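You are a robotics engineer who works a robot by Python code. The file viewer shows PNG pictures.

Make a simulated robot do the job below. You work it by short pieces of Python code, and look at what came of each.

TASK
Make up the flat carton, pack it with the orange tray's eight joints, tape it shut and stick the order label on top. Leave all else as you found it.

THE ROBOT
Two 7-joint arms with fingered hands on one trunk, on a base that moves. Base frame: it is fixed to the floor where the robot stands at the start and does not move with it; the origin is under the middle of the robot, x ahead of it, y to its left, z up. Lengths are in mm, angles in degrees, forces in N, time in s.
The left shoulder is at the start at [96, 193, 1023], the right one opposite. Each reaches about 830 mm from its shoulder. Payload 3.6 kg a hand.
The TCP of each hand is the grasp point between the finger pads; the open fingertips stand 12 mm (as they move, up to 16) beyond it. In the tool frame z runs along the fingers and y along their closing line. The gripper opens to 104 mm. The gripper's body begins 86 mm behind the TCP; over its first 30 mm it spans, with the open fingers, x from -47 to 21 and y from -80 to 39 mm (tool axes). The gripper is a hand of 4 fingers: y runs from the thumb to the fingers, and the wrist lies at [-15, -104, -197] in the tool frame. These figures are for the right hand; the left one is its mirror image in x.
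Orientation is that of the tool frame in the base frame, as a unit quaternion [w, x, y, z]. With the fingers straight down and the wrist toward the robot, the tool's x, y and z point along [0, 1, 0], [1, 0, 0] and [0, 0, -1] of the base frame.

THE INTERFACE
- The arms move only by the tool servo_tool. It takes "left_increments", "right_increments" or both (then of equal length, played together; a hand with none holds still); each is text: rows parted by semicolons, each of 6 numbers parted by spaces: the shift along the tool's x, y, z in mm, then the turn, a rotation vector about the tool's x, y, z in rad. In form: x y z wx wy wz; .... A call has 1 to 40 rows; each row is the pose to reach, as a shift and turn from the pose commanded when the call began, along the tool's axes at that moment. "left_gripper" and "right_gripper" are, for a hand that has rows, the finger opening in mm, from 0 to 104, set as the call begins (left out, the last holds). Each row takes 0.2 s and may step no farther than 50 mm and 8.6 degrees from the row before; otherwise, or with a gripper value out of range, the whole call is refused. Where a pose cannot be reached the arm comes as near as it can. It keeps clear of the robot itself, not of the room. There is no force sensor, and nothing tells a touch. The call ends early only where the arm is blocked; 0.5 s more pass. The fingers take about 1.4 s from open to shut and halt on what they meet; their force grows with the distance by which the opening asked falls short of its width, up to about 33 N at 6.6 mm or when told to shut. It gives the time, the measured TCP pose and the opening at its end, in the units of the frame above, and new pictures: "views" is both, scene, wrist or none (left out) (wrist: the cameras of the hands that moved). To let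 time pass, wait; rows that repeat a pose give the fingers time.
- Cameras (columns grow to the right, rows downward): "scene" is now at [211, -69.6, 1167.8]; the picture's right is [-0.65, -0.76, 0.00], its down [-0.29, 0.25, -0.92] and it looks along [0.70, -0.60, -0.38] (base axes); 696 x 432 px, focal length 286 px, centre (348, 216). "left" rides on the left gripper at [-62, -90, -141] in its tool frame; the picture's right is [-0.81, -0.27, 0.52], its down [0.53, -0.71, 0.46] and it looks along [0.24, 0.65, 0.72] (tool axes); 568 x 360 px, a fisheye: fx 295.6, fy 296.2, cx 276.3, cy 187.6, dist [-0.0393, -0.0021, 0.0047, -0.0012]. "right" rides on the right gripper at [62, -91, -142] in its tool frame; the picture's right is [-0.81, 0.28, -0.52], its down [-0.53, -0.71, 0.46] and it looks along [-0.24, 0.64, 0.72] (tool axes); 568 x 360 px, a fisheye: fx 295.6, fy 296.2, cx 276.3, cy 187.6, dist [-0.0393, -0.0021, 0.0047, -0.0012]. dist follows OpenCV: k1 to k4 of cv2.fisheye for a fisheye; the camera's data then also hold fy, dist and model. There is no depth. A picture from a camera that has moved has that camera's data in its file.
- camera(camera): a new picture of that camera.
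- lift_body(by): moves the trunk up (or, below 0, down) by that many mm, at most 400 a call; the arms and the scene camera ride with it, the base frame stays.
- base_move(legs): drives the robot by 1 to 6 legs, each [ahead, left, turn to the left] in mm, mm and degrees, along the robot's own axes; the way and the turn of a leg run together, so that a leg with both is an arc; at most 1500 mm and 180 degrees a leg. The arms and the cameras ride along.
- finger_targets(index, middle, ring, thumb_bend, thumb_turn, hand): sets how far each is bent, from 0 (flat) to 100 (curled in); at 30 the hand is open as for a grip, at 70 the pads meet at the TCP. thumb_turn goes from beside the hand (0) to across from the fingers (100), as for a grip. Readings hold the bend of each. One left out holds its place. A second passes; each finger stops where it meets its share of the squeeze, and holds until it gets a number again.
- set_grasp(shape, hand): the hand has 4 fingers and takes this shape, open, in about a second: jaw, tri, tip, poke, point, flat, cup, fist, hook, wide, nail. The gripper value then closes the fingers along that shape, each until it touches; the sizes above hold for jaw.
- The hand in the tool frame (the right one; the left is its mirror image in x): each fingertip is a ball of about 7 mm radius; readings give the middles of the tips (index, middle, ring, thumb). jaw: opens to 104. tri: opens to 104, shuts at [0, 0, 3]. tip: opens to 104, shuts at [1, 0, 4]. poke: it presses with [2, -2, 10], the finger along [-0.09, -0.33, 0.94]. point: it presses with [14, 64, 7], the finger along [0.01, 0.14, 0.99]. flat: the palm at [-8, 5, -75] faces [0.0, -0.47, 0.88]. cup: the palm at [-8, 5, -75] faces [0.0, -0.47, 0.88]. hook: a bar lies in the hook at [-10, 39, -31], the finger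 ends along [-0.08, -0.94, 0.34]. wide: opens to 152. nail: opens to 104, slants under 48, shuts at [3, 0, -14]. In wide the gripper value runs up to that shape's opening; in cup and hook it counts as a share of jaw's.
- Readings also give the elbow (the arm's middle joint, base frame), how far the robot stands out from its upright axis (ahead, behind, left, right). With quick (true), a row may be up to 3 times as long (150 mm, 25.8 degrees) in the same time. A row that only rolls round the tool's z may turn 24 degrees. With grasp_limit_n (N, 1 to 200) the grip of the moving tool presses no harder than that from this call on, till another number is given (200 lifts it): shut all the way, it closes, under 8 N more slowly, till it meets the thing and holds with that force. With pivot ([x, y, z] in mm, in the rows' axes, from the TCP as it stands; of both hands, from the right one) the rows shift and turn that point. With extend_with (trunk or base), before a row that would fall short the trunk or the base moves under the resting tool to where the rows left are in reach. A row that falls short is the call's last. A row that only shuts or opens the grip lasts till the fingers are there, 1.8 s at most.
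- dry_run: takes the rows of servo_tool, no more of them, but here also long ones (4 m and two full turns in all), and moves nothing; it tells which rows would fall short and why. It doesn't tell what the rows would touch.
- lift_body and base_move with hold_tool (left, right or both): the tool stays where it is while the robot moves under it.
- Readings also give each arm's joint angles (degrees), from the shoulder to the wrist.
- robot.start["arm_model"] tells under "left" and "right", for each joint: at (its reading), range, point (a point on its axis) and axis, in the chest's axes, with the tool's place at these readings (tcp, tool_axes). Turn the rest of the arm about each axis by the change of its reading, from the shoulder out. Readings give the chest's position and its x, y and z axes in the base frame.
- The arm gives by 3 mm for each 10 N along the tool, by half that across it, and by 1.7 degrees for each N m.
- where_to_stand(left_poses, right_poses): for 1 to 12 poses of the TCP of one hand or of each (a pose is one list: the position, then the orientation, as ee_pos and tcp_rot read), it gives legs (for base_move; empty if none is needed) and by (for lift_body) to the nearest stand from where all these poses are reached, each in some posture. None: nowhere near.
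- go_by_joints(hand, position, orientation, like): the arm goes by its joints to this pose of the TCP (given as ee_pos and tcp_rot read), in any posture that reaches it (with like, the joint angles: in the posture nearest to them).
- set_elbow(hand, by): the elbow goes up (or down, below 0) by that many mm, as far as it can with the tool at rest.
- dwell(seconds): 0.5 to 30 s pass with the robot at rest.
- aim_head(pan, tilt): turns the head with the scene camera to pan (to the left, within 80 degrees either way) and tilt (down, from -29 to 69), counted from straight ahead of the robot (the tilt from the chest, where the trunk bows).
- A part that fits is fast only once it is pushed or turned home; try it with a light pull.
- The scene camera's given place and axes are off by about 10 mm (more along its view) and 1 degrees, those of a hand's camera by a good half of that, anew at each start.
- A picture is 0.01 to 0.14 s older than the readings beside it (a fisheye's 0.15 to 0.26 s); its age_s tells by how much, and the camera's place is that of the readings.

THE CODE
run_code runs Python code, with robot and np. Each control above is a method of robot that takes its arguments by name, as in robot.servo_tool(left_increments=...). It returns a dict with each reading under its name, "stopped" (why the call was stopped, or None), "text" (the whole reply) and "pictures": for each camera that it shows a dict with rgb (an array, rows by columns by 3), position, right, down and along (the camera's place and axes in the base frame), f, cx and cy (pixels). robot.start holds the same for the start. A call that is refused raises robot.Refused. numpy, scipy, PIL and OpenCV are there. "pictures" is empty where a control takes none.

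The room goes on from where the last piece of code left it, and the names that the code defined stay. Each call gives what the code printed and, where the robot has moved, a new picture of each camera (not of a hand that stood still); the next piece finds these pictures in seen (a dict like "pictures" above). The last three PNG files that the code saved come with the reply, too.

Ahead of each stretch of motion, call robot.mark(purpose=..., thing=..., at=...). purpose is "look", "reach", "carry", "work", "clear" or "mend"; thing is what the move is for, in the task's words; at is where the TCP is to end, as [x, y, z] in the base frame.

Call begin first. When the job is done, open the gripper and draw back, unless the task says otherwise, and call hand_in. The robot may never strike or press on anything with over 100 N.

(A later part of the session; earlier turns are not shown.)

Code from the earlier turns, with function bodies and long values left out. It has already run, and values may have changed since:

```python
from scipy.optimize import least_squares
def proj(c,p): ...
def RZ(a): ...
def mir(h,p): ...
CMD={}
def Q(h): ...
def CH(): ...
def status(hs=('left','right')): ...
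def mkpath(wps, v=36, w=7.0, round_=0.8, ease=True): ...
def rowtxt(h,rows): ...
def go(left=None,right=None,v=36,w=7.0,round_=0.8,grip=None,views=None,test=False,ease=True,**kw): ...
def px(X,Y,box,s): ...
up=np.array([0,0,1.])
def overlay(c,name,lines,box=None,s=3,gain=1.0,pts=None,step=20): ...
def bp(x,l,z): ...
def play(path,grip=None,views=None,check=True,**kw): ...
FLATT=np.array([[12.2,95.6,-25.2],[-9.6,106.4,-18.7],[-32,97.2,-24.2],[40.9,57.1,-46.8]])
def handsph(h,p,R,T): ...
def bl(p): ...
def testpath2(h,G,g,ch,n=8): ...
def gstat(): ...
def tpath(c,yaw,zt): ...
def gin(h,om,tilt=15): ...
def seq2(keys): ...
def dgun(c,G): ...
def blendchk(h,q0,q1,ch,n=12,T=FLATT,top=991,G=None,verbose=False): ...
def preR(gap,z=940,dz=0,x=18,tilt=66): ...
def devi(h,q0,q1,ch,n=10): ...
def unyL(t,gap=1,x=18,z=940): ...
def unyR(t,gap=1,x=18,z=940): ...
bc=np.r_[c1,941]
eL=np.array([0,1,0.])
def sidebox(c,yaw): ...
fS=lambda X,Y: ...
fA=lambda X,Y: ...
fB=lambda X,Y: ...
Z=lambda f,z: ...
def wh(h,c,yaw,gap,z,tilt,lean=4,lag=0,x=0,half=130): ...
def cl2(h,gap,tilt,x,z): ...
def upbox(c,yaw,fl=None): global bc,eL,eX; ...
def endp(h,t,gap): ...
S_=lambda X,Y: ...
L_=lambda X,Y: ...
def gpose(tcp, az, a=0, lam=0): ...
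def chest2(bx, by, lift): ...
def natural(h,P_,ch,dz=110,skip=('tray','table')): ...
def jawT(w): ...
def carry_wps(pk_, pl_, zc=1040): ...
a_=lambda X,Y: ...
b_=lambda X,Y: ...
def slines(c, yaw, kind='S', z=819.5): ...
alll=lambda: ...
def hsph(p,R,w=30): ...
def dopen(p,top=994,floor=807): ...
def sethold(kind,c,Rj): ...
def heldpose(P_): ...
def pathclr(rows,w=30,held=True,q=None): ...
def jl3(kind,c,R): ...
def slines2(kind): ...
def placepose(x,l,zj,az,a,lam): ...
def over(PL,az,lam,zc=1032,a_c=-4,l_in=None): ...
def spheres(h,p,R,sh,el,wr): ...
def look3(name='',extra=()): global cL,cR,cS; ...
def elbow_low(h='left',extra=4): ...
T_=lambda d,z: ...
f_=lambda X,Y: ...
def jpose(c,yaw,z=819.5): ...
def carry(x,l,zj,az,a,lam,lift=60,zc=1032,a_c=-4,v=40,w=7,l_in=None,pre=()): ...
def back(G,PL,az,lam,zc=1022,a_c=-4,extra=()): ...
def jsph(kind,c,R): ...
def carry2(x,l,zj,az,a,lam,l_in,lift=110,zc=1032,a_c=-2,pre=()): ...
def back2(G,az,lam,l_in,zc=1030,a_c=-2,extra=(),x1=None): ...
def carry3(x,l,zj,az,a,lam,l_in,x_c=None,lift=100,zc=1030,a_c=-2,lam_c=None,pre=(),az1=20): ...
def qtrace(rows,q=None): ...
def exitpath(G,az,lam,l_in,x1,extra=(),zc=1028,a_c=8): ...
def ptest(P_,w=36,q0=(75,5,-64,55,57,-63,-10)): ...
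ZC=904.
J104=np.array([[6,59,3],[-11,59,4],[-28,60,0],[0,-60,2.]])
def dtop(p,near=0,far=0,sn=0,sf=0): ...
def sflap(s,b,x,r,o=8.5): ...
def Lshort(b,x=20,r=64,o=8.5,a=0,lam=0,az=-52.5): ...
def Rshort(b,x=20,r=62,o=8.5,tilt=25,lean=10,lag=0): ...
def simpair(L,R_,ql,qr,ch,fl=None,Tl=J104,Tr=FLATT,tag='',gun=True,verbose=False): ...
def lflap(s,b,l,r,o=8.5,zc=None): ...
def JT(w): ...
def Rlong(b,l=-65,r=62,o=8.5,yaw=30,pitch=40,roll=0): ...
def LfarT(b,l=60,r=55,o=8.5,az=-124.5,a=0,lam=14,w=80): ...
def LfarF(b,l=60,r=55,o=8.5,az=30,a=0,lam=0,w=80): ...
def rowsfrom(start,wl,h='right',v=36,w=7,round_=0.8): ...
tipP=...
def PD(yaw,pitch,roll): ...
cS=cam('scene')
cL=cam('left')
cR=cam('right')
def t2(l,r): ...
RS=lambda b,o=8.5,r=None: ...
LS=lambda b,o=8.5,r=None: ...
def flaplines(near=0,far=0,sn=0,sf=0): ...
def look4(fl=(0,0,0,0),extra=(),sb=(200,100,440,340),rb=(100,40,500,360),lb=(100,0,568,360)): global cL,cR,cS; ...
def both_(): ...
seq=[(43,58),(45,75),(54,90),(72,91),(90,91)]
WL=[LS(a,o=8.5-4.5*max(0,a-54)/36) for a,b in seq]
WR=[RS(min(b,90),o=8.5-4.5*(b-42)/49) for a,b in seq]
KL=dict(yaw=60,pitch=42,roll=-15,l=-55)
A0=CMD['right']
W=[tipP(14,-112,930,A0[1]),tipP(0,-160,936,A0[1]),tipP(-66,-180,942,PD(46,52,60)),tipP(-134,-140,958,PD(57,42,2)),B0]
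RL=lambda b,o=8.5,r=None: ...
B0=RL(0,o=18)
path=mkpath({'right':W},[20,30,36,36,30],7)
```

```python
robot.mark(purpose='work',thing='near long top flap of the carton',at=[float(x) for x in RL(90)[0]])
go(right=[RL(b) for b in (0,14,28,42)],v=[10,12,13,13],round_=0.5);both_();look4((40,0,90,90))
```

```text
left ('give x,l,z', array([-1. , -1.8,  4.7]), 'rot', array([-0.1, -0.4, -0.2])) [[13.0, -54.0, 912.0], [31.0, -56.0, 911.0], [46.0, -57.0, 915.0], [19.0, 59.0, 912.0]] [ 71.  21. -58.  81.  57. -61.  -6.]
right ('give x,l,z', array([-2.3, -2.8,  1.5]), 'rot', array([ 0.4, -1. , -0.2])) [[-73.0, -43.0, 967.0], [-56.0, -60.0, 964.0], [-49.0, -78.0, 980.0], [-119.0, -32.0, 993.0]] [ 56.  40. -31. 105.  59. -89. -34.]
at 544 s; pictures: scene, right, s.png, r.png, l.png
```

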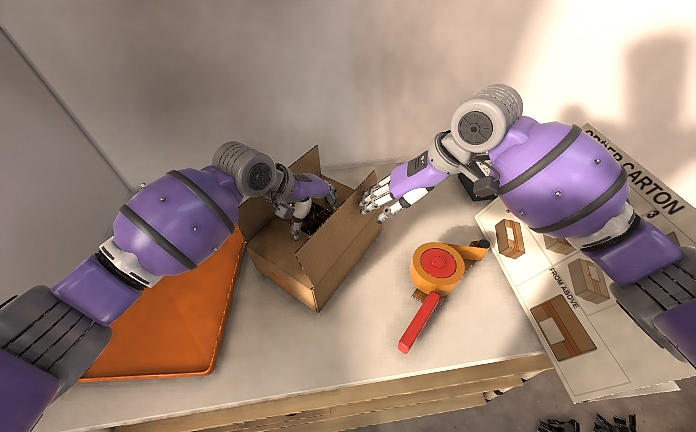

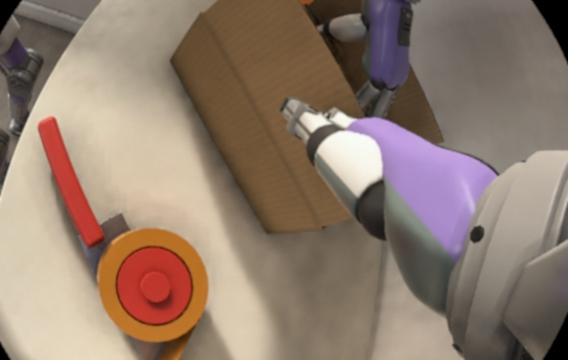

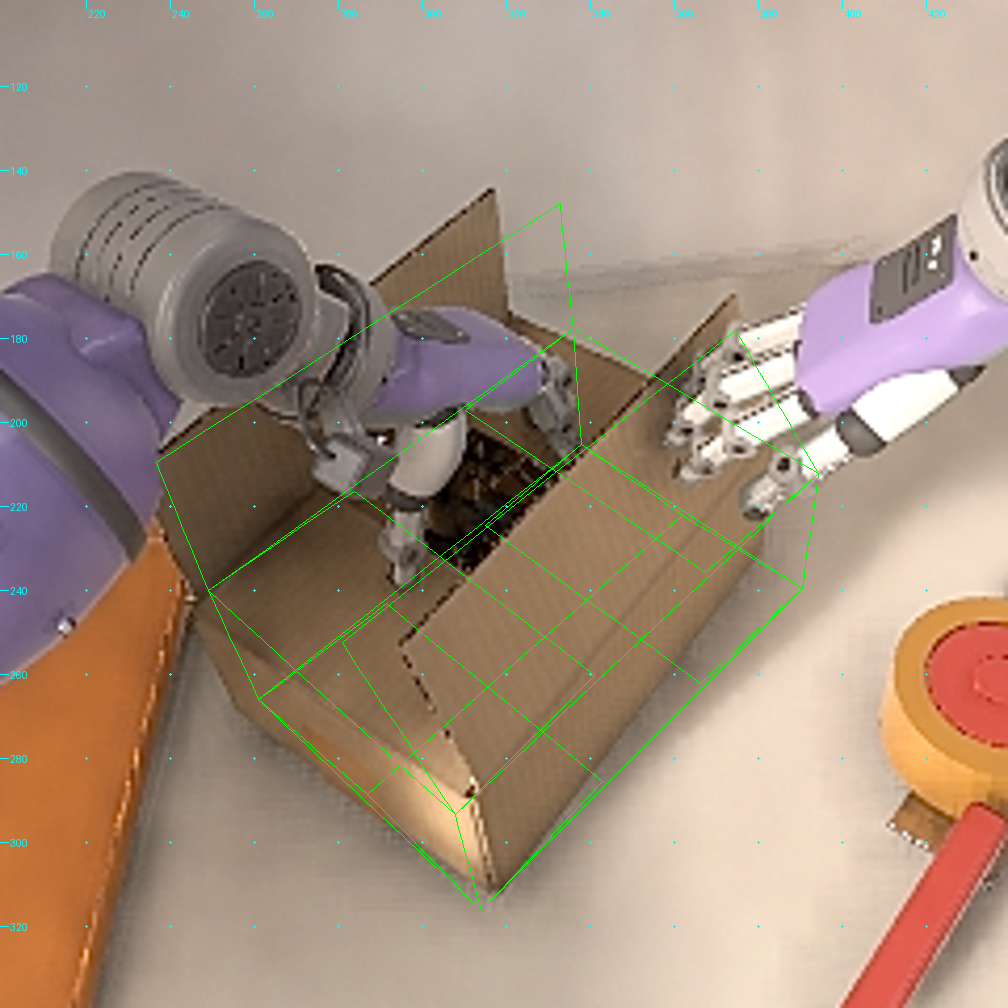

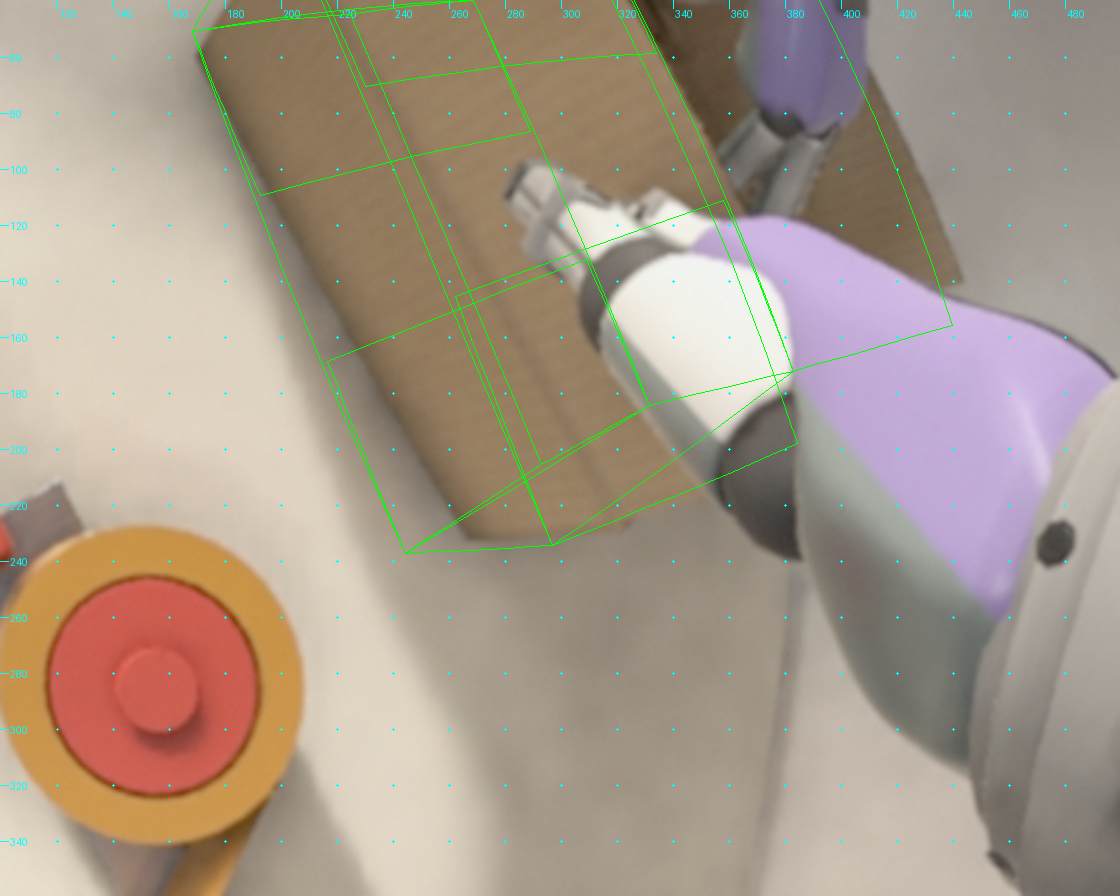

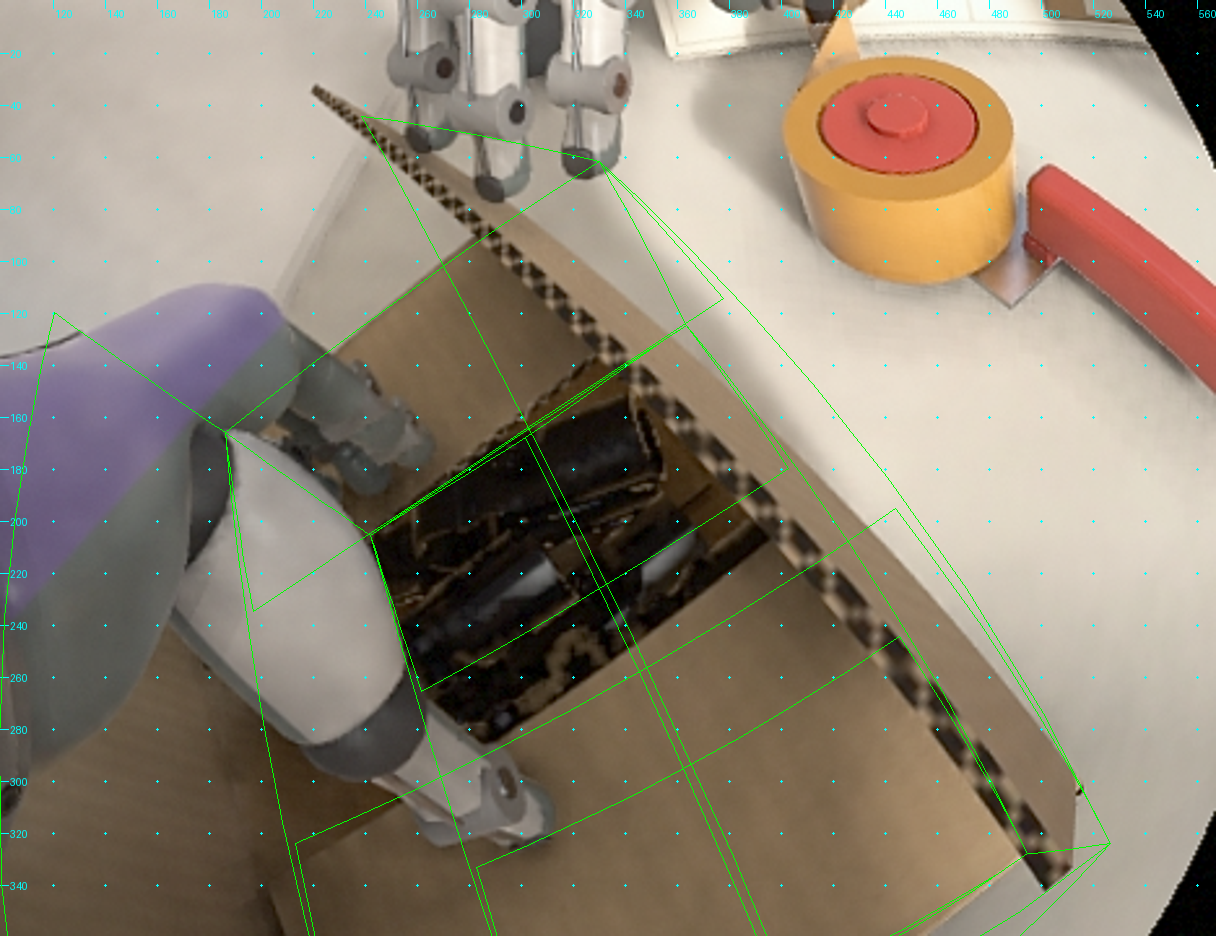

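```python
def bpts(c,yaw,x,l,z,sh=0.038):
    e=RZ(yaw)@np.array([0,1,0.]);ex=np.cross(e,up);return np.array([c[0],c[1],0])+x*ex+(l-sh*x)*e+z*up
def fitb(obs,x0,free_sh=False):
    # obs: (cam,(u,v),fn(params)->(x,l,z))
    def r(P):
        out=[]
        for c,uv,f in obs: out+=list(proj(c,bpts(P[:2],P[2],*f(P),sh=P[-1] if free_sh else 0.038))-np.array(uv))
        return np.array(out)
    s=least_squares(r,x0,loss='soft_l1',f_scale=1.5);print(np.round(s.x,2),np.round(r(s.x).reshape(-1,2),1).tolist());return s.x
S_=lambda X,Y:(cS,px(X,Y,(200,100),4.2));R__=lambda X,Y:(cR,px(X,Y,(100,40),2.8));L__=lambda X,Y:(cL,px(X,Y,(100,0),2.6))
nt=lambda l:(lambda P:(-90+90*np.sin(np.radians(P[3])),l,ZC+90*np.cos(np.radians(P[3]))))
K_=lambda x,l,z:(lambda P:(x,l,z))
obs=[(*S_(495,890),K_(-91.5,131.5,802)),(*S_(494,188),K_(90,-128,994)),(*S_(402,645),nt(128)),(*S_(735,293),nt(-128)),(*S_(472,790),K_(-91,130,904)),
     (*R__(198,55),K_(-91.5,131.5,802)),(*R__(468,540),K_(-91.5,-131.5,802)),(*R__(628,523),K_(-91,-130,904)),(*R__(963,280),K_(90,-128,994)),
     (*L__(316,90),nt(-128)),(*L__(1055,880),nt(128))]
P=fitb(obs,[665,-70,45,22])
old=(bc.copy(),37.5)
upbox(P[:2],P[2]);YAW=P[2];NB=P[3]
both_()
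L=flaplines(NB,0,90,90);overlay(cS,'s.png',L,(200,100,440,340),4.2,gain=1.4);overlay(cL,'l.png',L,(100,0,568,360),2.6,gain=1.5)
```

```text
[667.7 -73.4  45.9  17.8] [[1.6, 0.8], [2.0, -1.2], [-0.0, -0.7], [0.2, -1.2], [1.8, 0.2], [0.1, 0.2], [3.0, 0.6], [1.4, 1.0], [1.5, 3.6], [-4.1, -0.9], [1.3, 1.6]]
left ('give x,l,z', array([-1.2, -1.6,  4.7]), 'rot', array([-0.2, -0.4, -0.2])) [[-14.0, -49.0, 912.0], [3.0, -54.0, 911.0], [18.0, -57.0, 915.0], [9.0, 62.0, 912.0]] [ 71.  21. -58.  81.  57. -61.  -6.]
right ('give x,l,z', array([-2.7, -2.4,  1.5]), 'rot', array([ 0.2, -1. , -0.2])) [[-98.0, -26.0, 967.0], [-83.0, -45.0, 964.0], [-79.0, -64.0, 980.0], [-142.0, -8.0, 993.0]] [ 56.  40. -31. 105.  59. -89. -34.]
at 544 s; pictures: s.png, l.png
```

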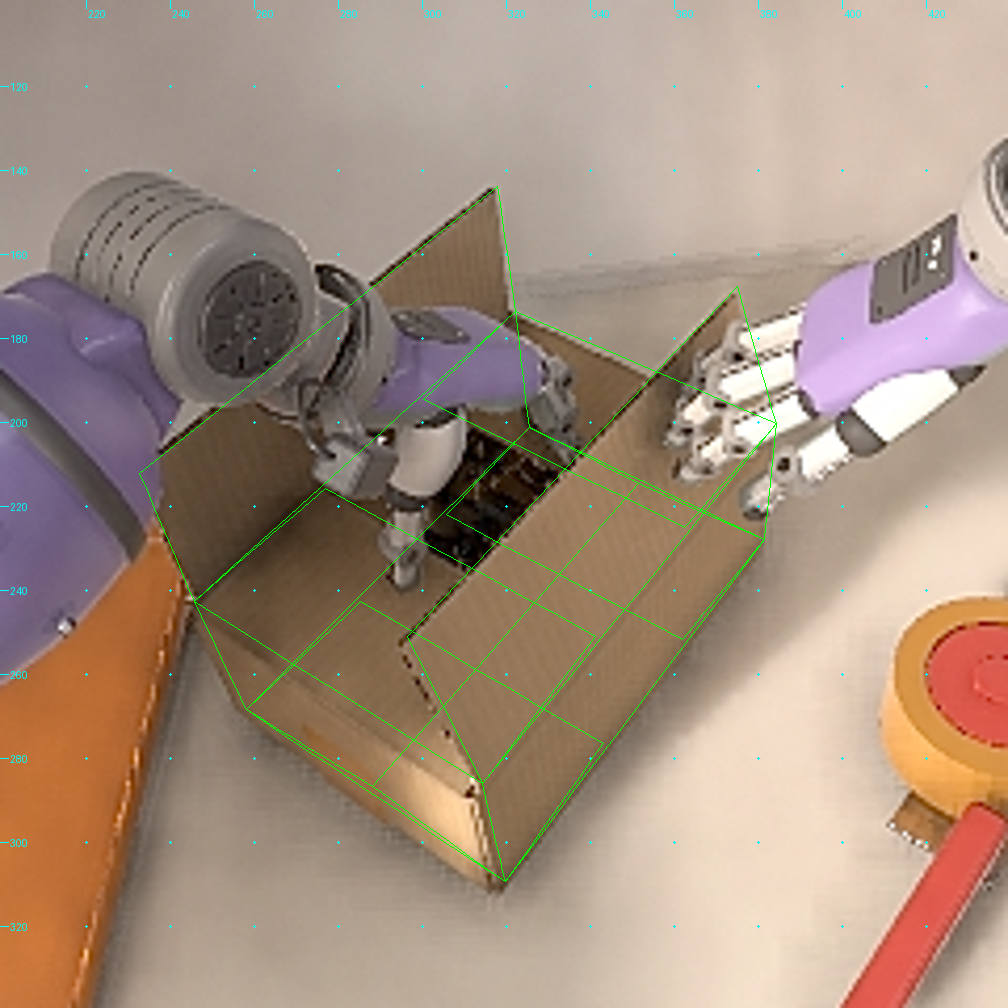

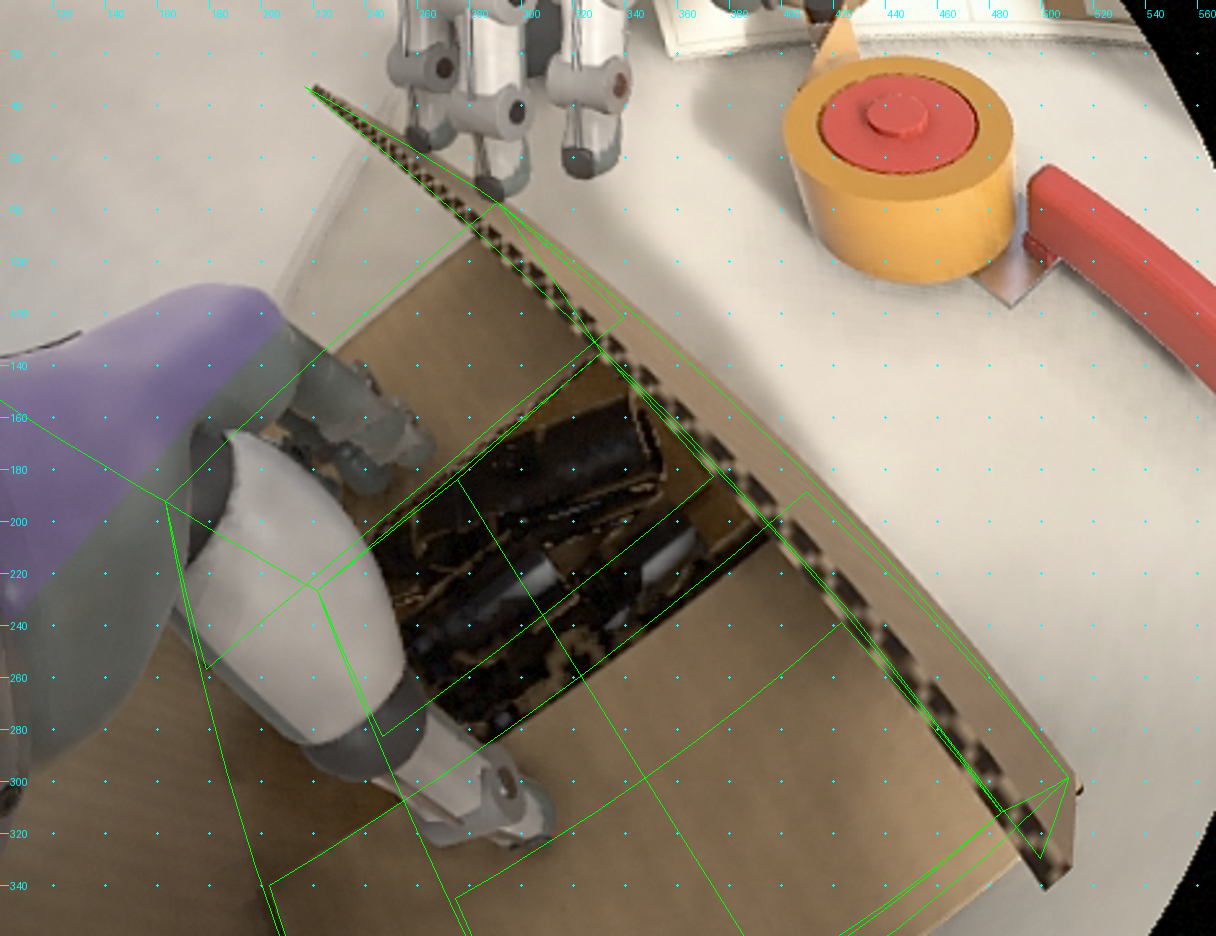

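```python
for lift in (150,170):
    ch=chest2(105.5,-65.5,lift)
    for c,yaw in ((bc,46),(bc+[10,5,0],52)):
      for om in (-15,-25,-35):
        o=testpath2('right',tpath(c,yaw,906),gin('right',om,15),ch,n=5)
        if o:
            b=o[0];print(lift,yaw,om,'marg',round(b[1]),'err',round(b[2],1),{k:v for k,v in b[3].items() if v<50},np.round(b[4][0]),np.round(b[4][len(b[4])-1]))
        else: print(lift,yaw,om,'none')
```

```text
150 46 -15 marg 14 err 0.2 {'table': 43} [ 58.  11. -12.  91.   0. -53. 128.] [ 28.  -2. -58. 110. -92. -61. 153.]
150 46 -25 marg 1 err 64.1 {'table': 33} [ 102.   44.  -88.   90.   22.  -47. -169.] [  88.    8. -110.  114.  -38. -114. -171.]
150 46 -35 marg 17 err 0.3 {'table': 41} [ 64.  10.  -7.  88.  14. -70. 128.] [ 39.   0. -67. 117. -67. -83. 152.]
150 52 -15 marg 14 err 0.2 {'table': 33} [ 70.  25. -35.  83.  10. -46. 144.] [ 44.  11. -71. 115. -77. -74. 156.]
150 52 -25 marg 1 err 48.4 {'table': 45} [ 123.   36. -120.   81.   24.  -30. -150.] [  92.   11. -113.  119.  -35. -114. -171.]
150 52 -35 marg 15 err 0.3 {'table': 42} [ 70.  11. -11.  78.  21. -65. 123.] [ 36.   4. -63. 122. -63. -74. 149.]
170 46 -15 marg 11 err 0.2 {'table': 44} [ 57.  17. -21.  87.   0. -49. 138.] [ 30.   2. -62. 106. -89. -67. 158.]
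170 46 -25 marg 12 err 0.3 {} [ 58.  11. -11.  86.   7. -57. 128.] [ 27.  -2. -59. 110. -83. -66. 155.]
170 46 -35 marg 13 err 0.3 {} [ 61.  10.  -9.  84.  14. -65. 128.] [ 32.  -0. -63. 114. -70. -76. 155.]
170 52 -15 marg 9 err 0.2 {'table': 38} [ 74.  30. -51.  78.   9. -40. 159.] [ 51.  14. -82. 111. -72. -84. 163.]
170 52 -25 marg 1 err 29.4 {} [ 71. -22.  29.  75. 163.  57. -90.] [ 53.  13. -82. 115. 117.  88. -16.]
170 52 -35 marg 1 err 26.0 {} [ 81. -22.  44.  68. 163.  66. -97.] [  2. -21. -38. 118. 105.  31. -46.]
at 544 s; pictures: none, as the robot has not moved
```

```python
def Lhold(x,l,z,a=4): 
    R=gpose((0,0,0),YAW-90,a,0)[1];return bp(x,l,z)-R@mir('left',J104[1]),R   # middle fingertip
p0=CMD['left']
W=[(p0[0]+up*13,p0[1]),Lhold(37,-60,921),Lhold(37,-60,902),Lhold(37,-60,884)]
path=mkpath({'left':W},[12,16,14,9],7,round_=0.4)
simpair(path['left'],[CMD['right']],Q('left'),Q('right'),CH(),(18,0,110,110),tag=str(len(path['left'])))
robot.mark(purpose='mend',thing='carton, held by its short flaps',at=[float(x) for x in W[-1][0]])
play(path);both_();look4((18,0,105,105))
```

```text
9 {'mL': (40, 7, ''), 'mR': (25, 0, ''), 'lbox': (11, 8, 'palm'), 'lfing': (-9, 8, 'fing'), 'rfing': (-3, 0, 'fing')} 
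    L [ 72.  17. -59.  71.  53. -61.  -2.] [ 405.  197. 1094.] R [ 57.  39. -32. 105.  58. -90. -34.] [ 326. -440. 1078.]
left ('give x,l,z', array([-2.1, -0.5,  3.6]), 'rot', array([-0.2, -0.1, -0.3])) [[18.0, -59.0, 889.0], [35.0, -61.0, 888.0], [51.0, -62.0, 892.0], [25.0, 59.0, 898.0]] [ 72.  17. -59.  72.  52. -62.  -1.]
right ('give x,l,z', array([-2.9, -2. , -0.1]), 'rot', array([ 0. , -0.6,  0. ])) [[-98.0, -25.0, 964.0], [-79.0, -42.0, 966.0], [-82.0, -67.0, 969.0], [-142.0, -7.0, 991.0]] [ 56.  39. -31. 105.  59. -90. -34.]
at 547 s; pictures: scene, left, s.png, r.png, l.png
```

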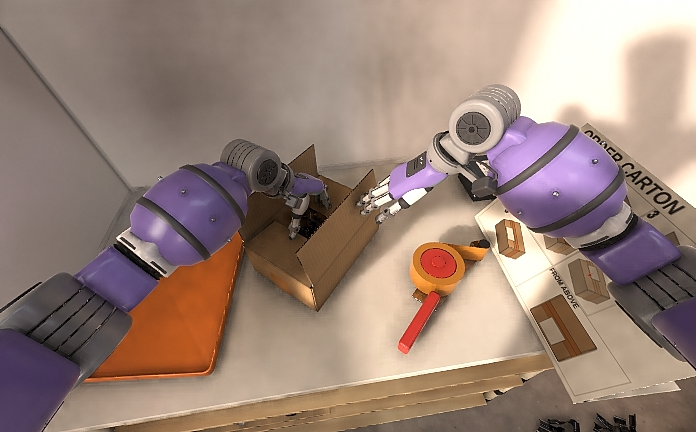

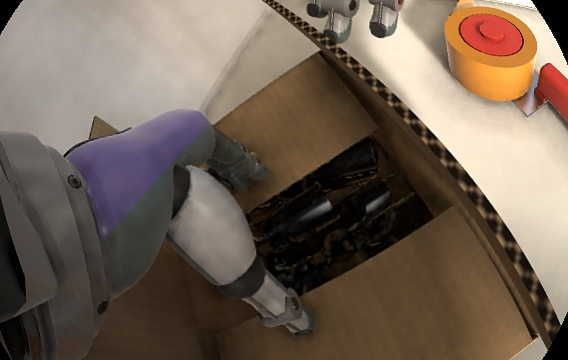

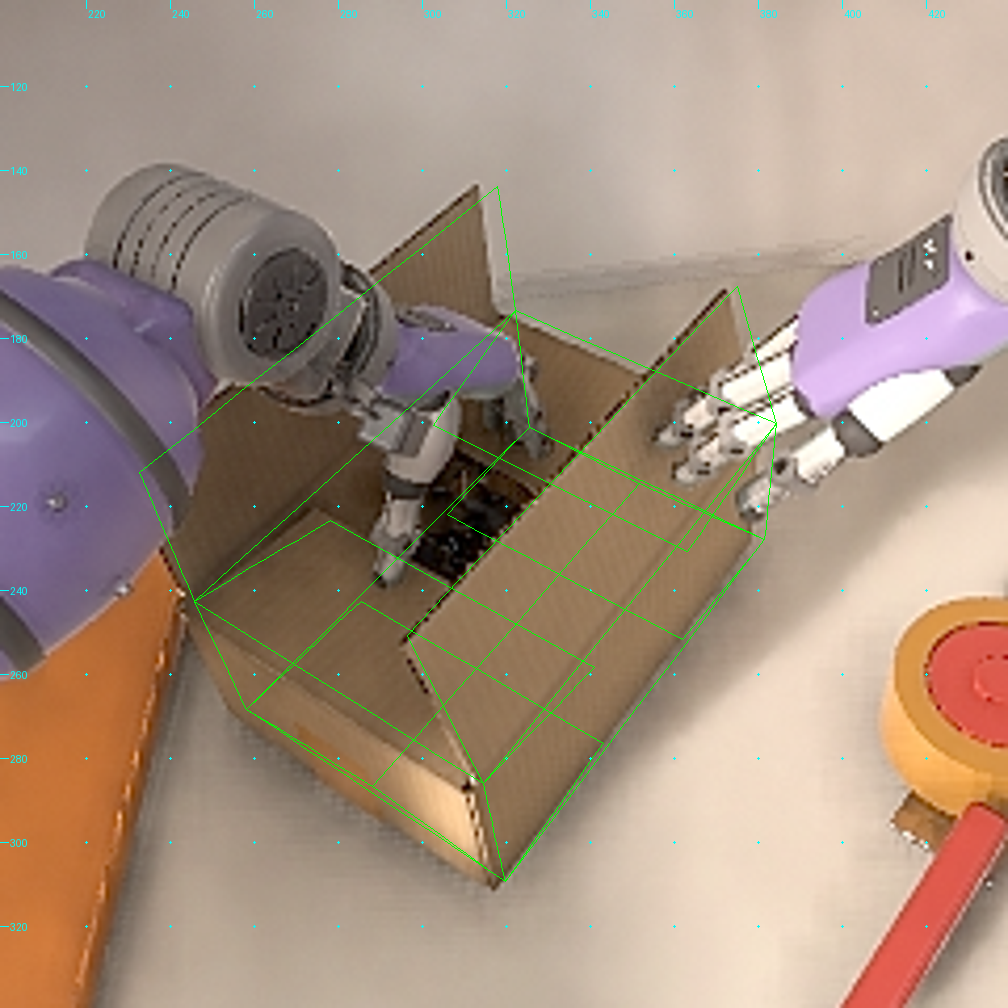

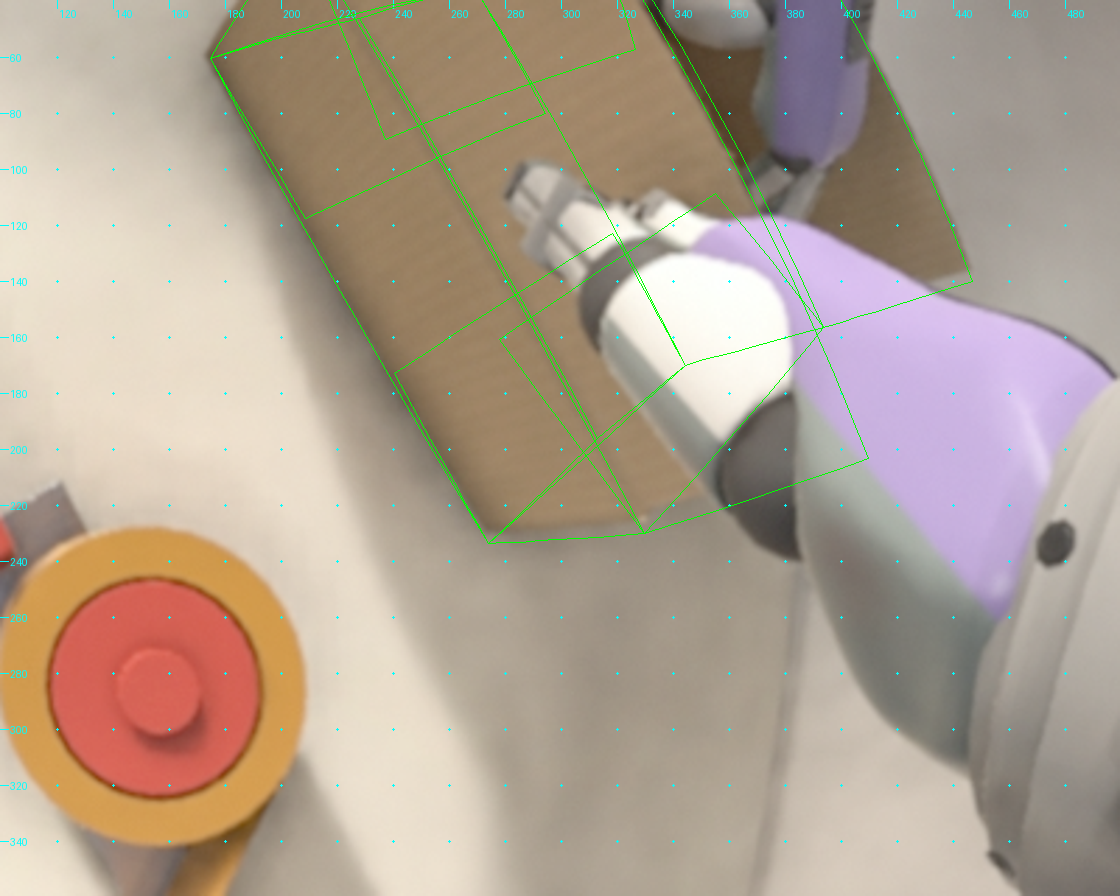

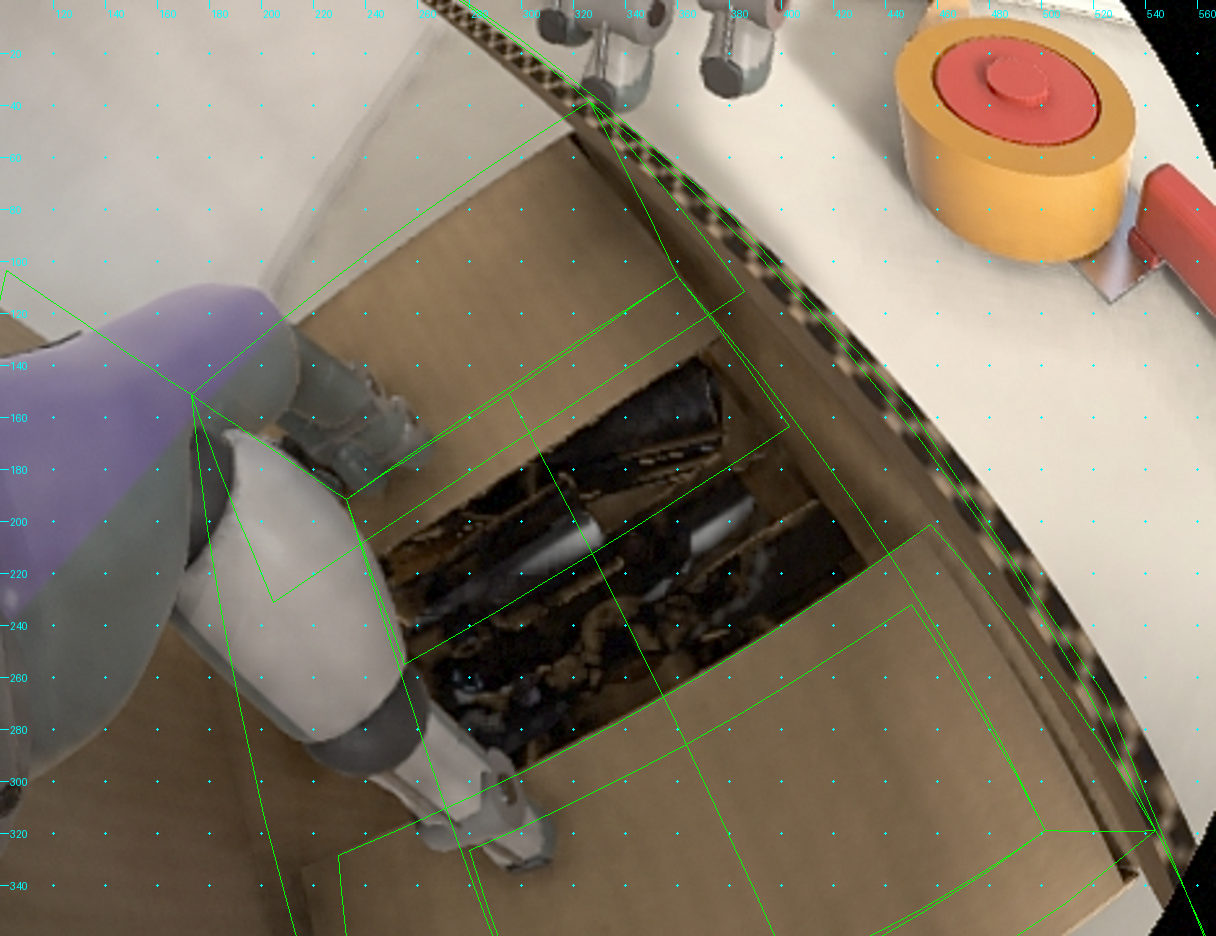

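```python
robot.mark(purpose='work',thing='carton, held by its short flaps',at=[float(x) for x in CMD['left'][0]-up*9])
play({'left':[(CMD['left'][0]-up*5+eL*1,CMD['left'][1]),(CMD['left'][0]-up*9+eL*2,CMD['left'][1])]});both_();look4((18,0,105,105))
```

```text
left ('give x,l,z', array([-2.2, -2.7, 10.9]), 'rot', array([-1.3, -0.3, -0.3])) [[18.0, -59.0, 889.0], [35.0, -61.0, 887.0], [50.0, -62.0, 891.0], [25.0, 58.0, 896.0]] [ 72.  18. -60.  72.  53. -60.  -1.]
right ('give x,l,z', array([-2.2,  0.5,  1.1]), 'rot', array([ 0.2, -0.6,  0.1])) [[-97.0, -23.0, 966.0], [-84.0, -42.0, 960.0], [-82.0, -64.0, 970.0], [-141.0, -5.0, 992.0]] [ 56.  39. -32. 105.  59. -90. -34.]
at 549 s; pictures: scene, left, s.png, r.png, l.png
```

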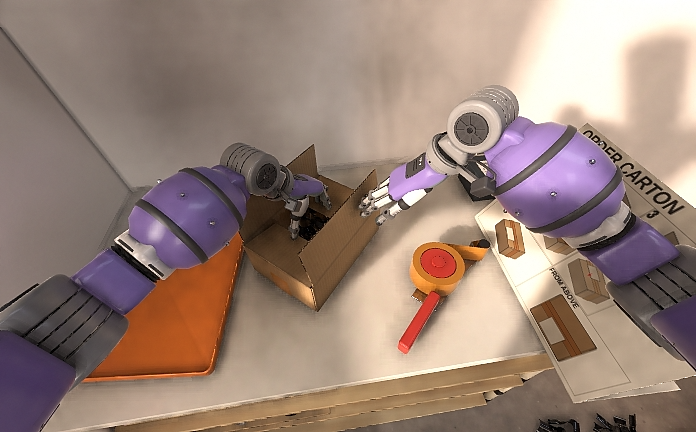

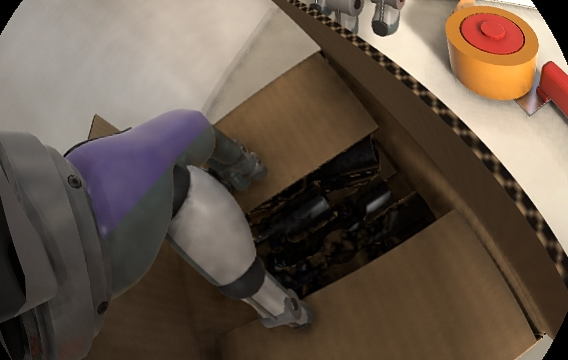

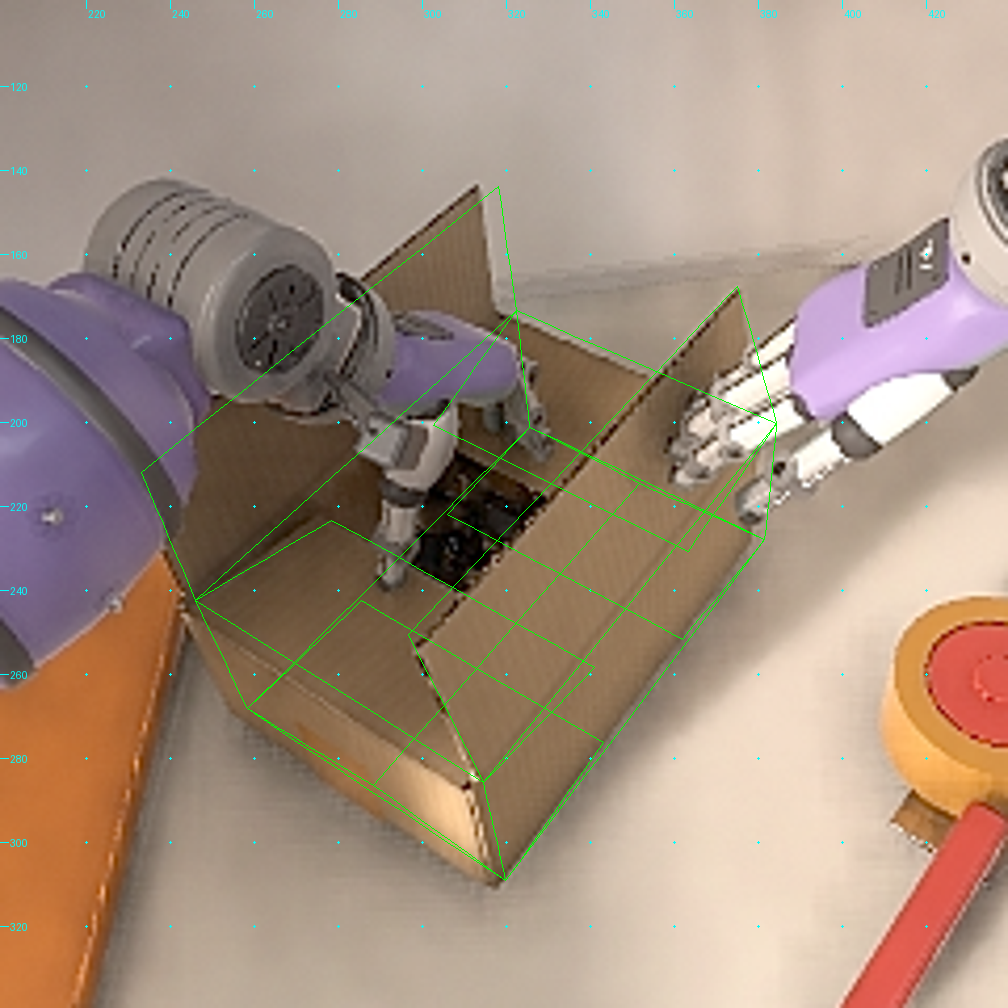

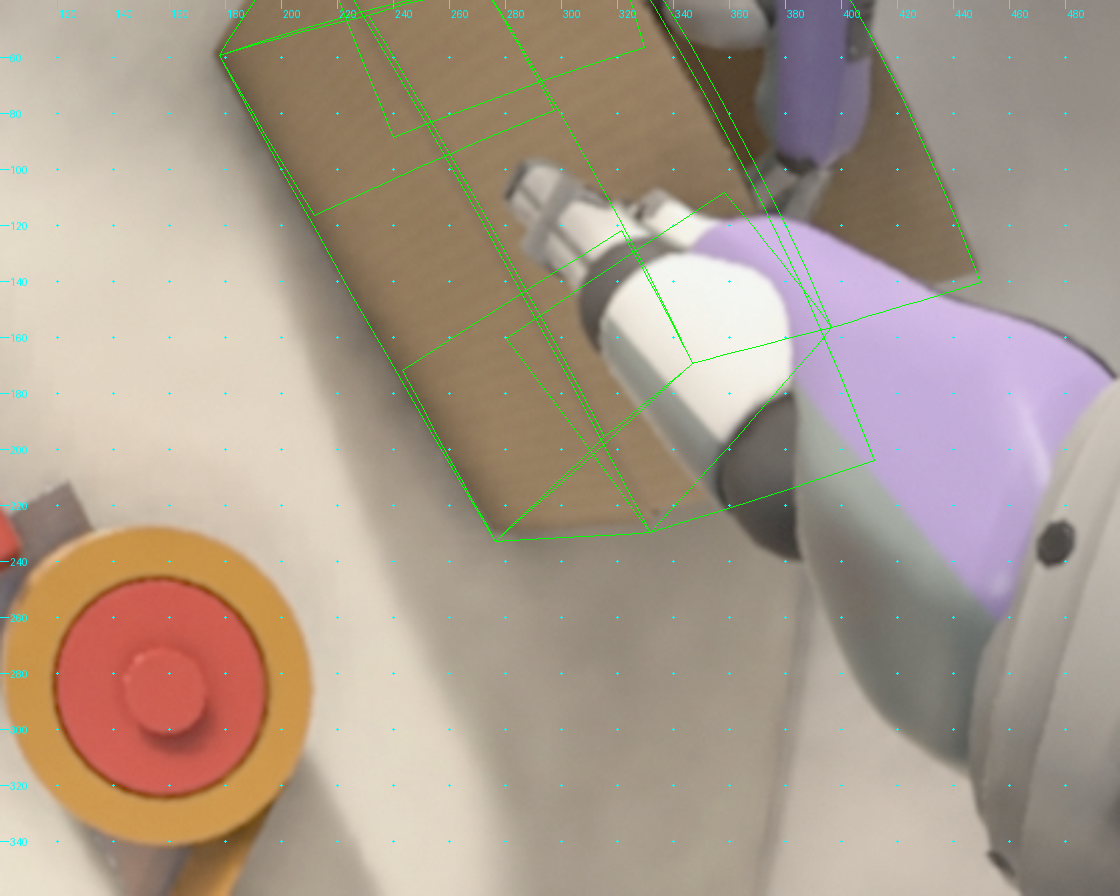

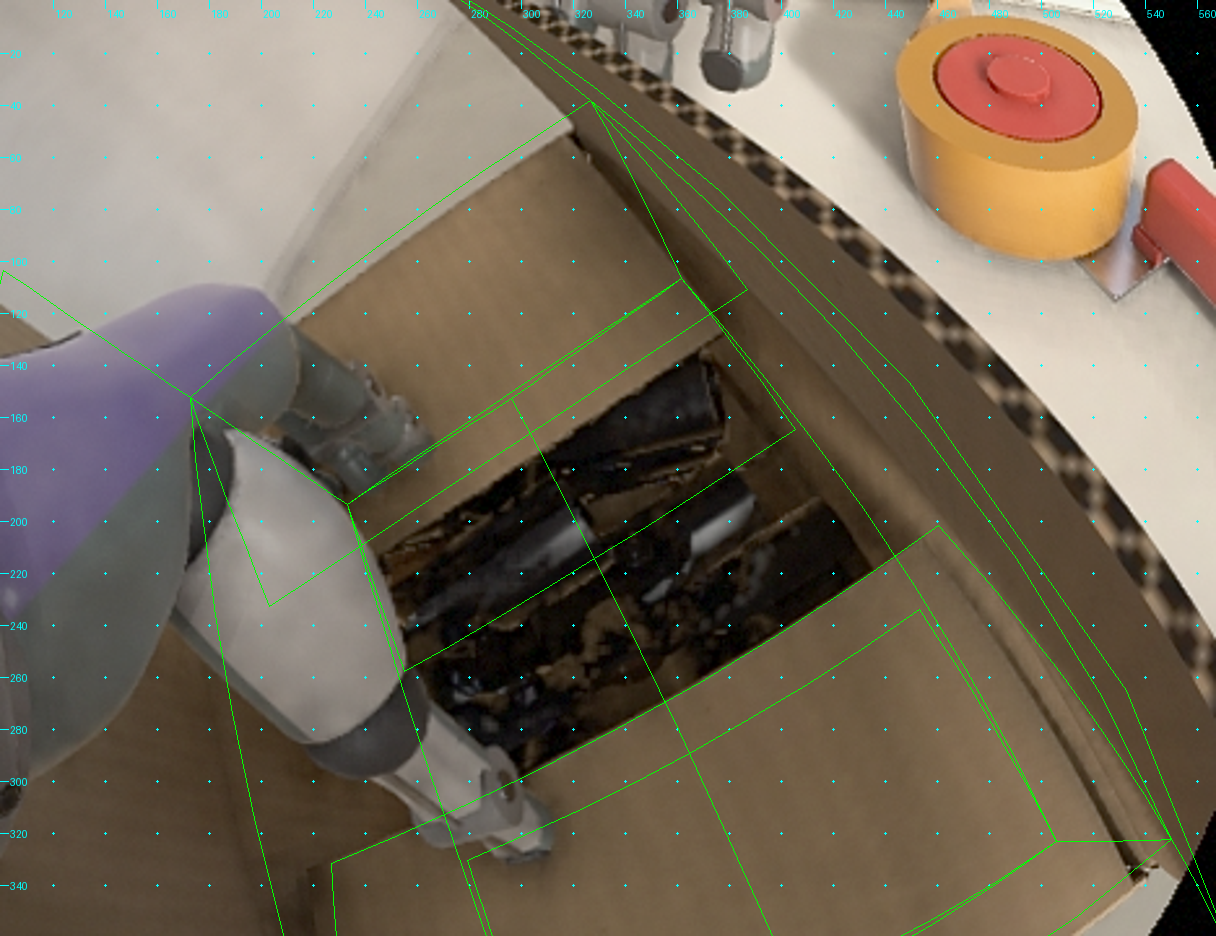

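```python
upbox((bc+eL*7)[:2],YAW)
KL=dict(yaw=62,pitch=42,roll=-15,l=-52)
RL=lambda b,o=8.5,r=None: Rlong(b,r=66-8*b/90 if r is None else r,o=o,**KL)
print(bl(CMD['right'][0]),bl(RL(18)[0]))
robot.mark(purpose='work',thing='near long top flap of the carton',at=[float(x) for x in RL(90)[0]])
go(right=[RL(b,o=7) for b in (28,42,56)],v=12,round_=0.5);both_();look4((55,0,105,105))
```

```text
[-181.  -82.  968.] [-180.  -90.  976.]
left ('give x,l,z', array([-1.9, -2.9, 11.2]), 'rot', array([-1.5, -0.4, -0.2])) [[18.0, -66.0, 889.0], [35.0, -68.0, 888.0], [51.0, -69.0, 892.0], [24.0, 47.0, 895.0]] [ 72.  18. -60.  72.  53. -60.  -1.]
right ('give x,l,z', array([-2.1,  0.3,  2.1]), 'rot', array([ 0.2, -0.7,  0.5])) [[-63.0, -34.0, 952.0], [-39.0, -51.0, 956.0], [-45.0, -75.0, 957.0], [-108.0, -18.0, 979.0]] [ 60.  34. -35.  96.  57. -88. -39.]
at 553 s; pictures: scene, right, s.png, r.png, l.png
```

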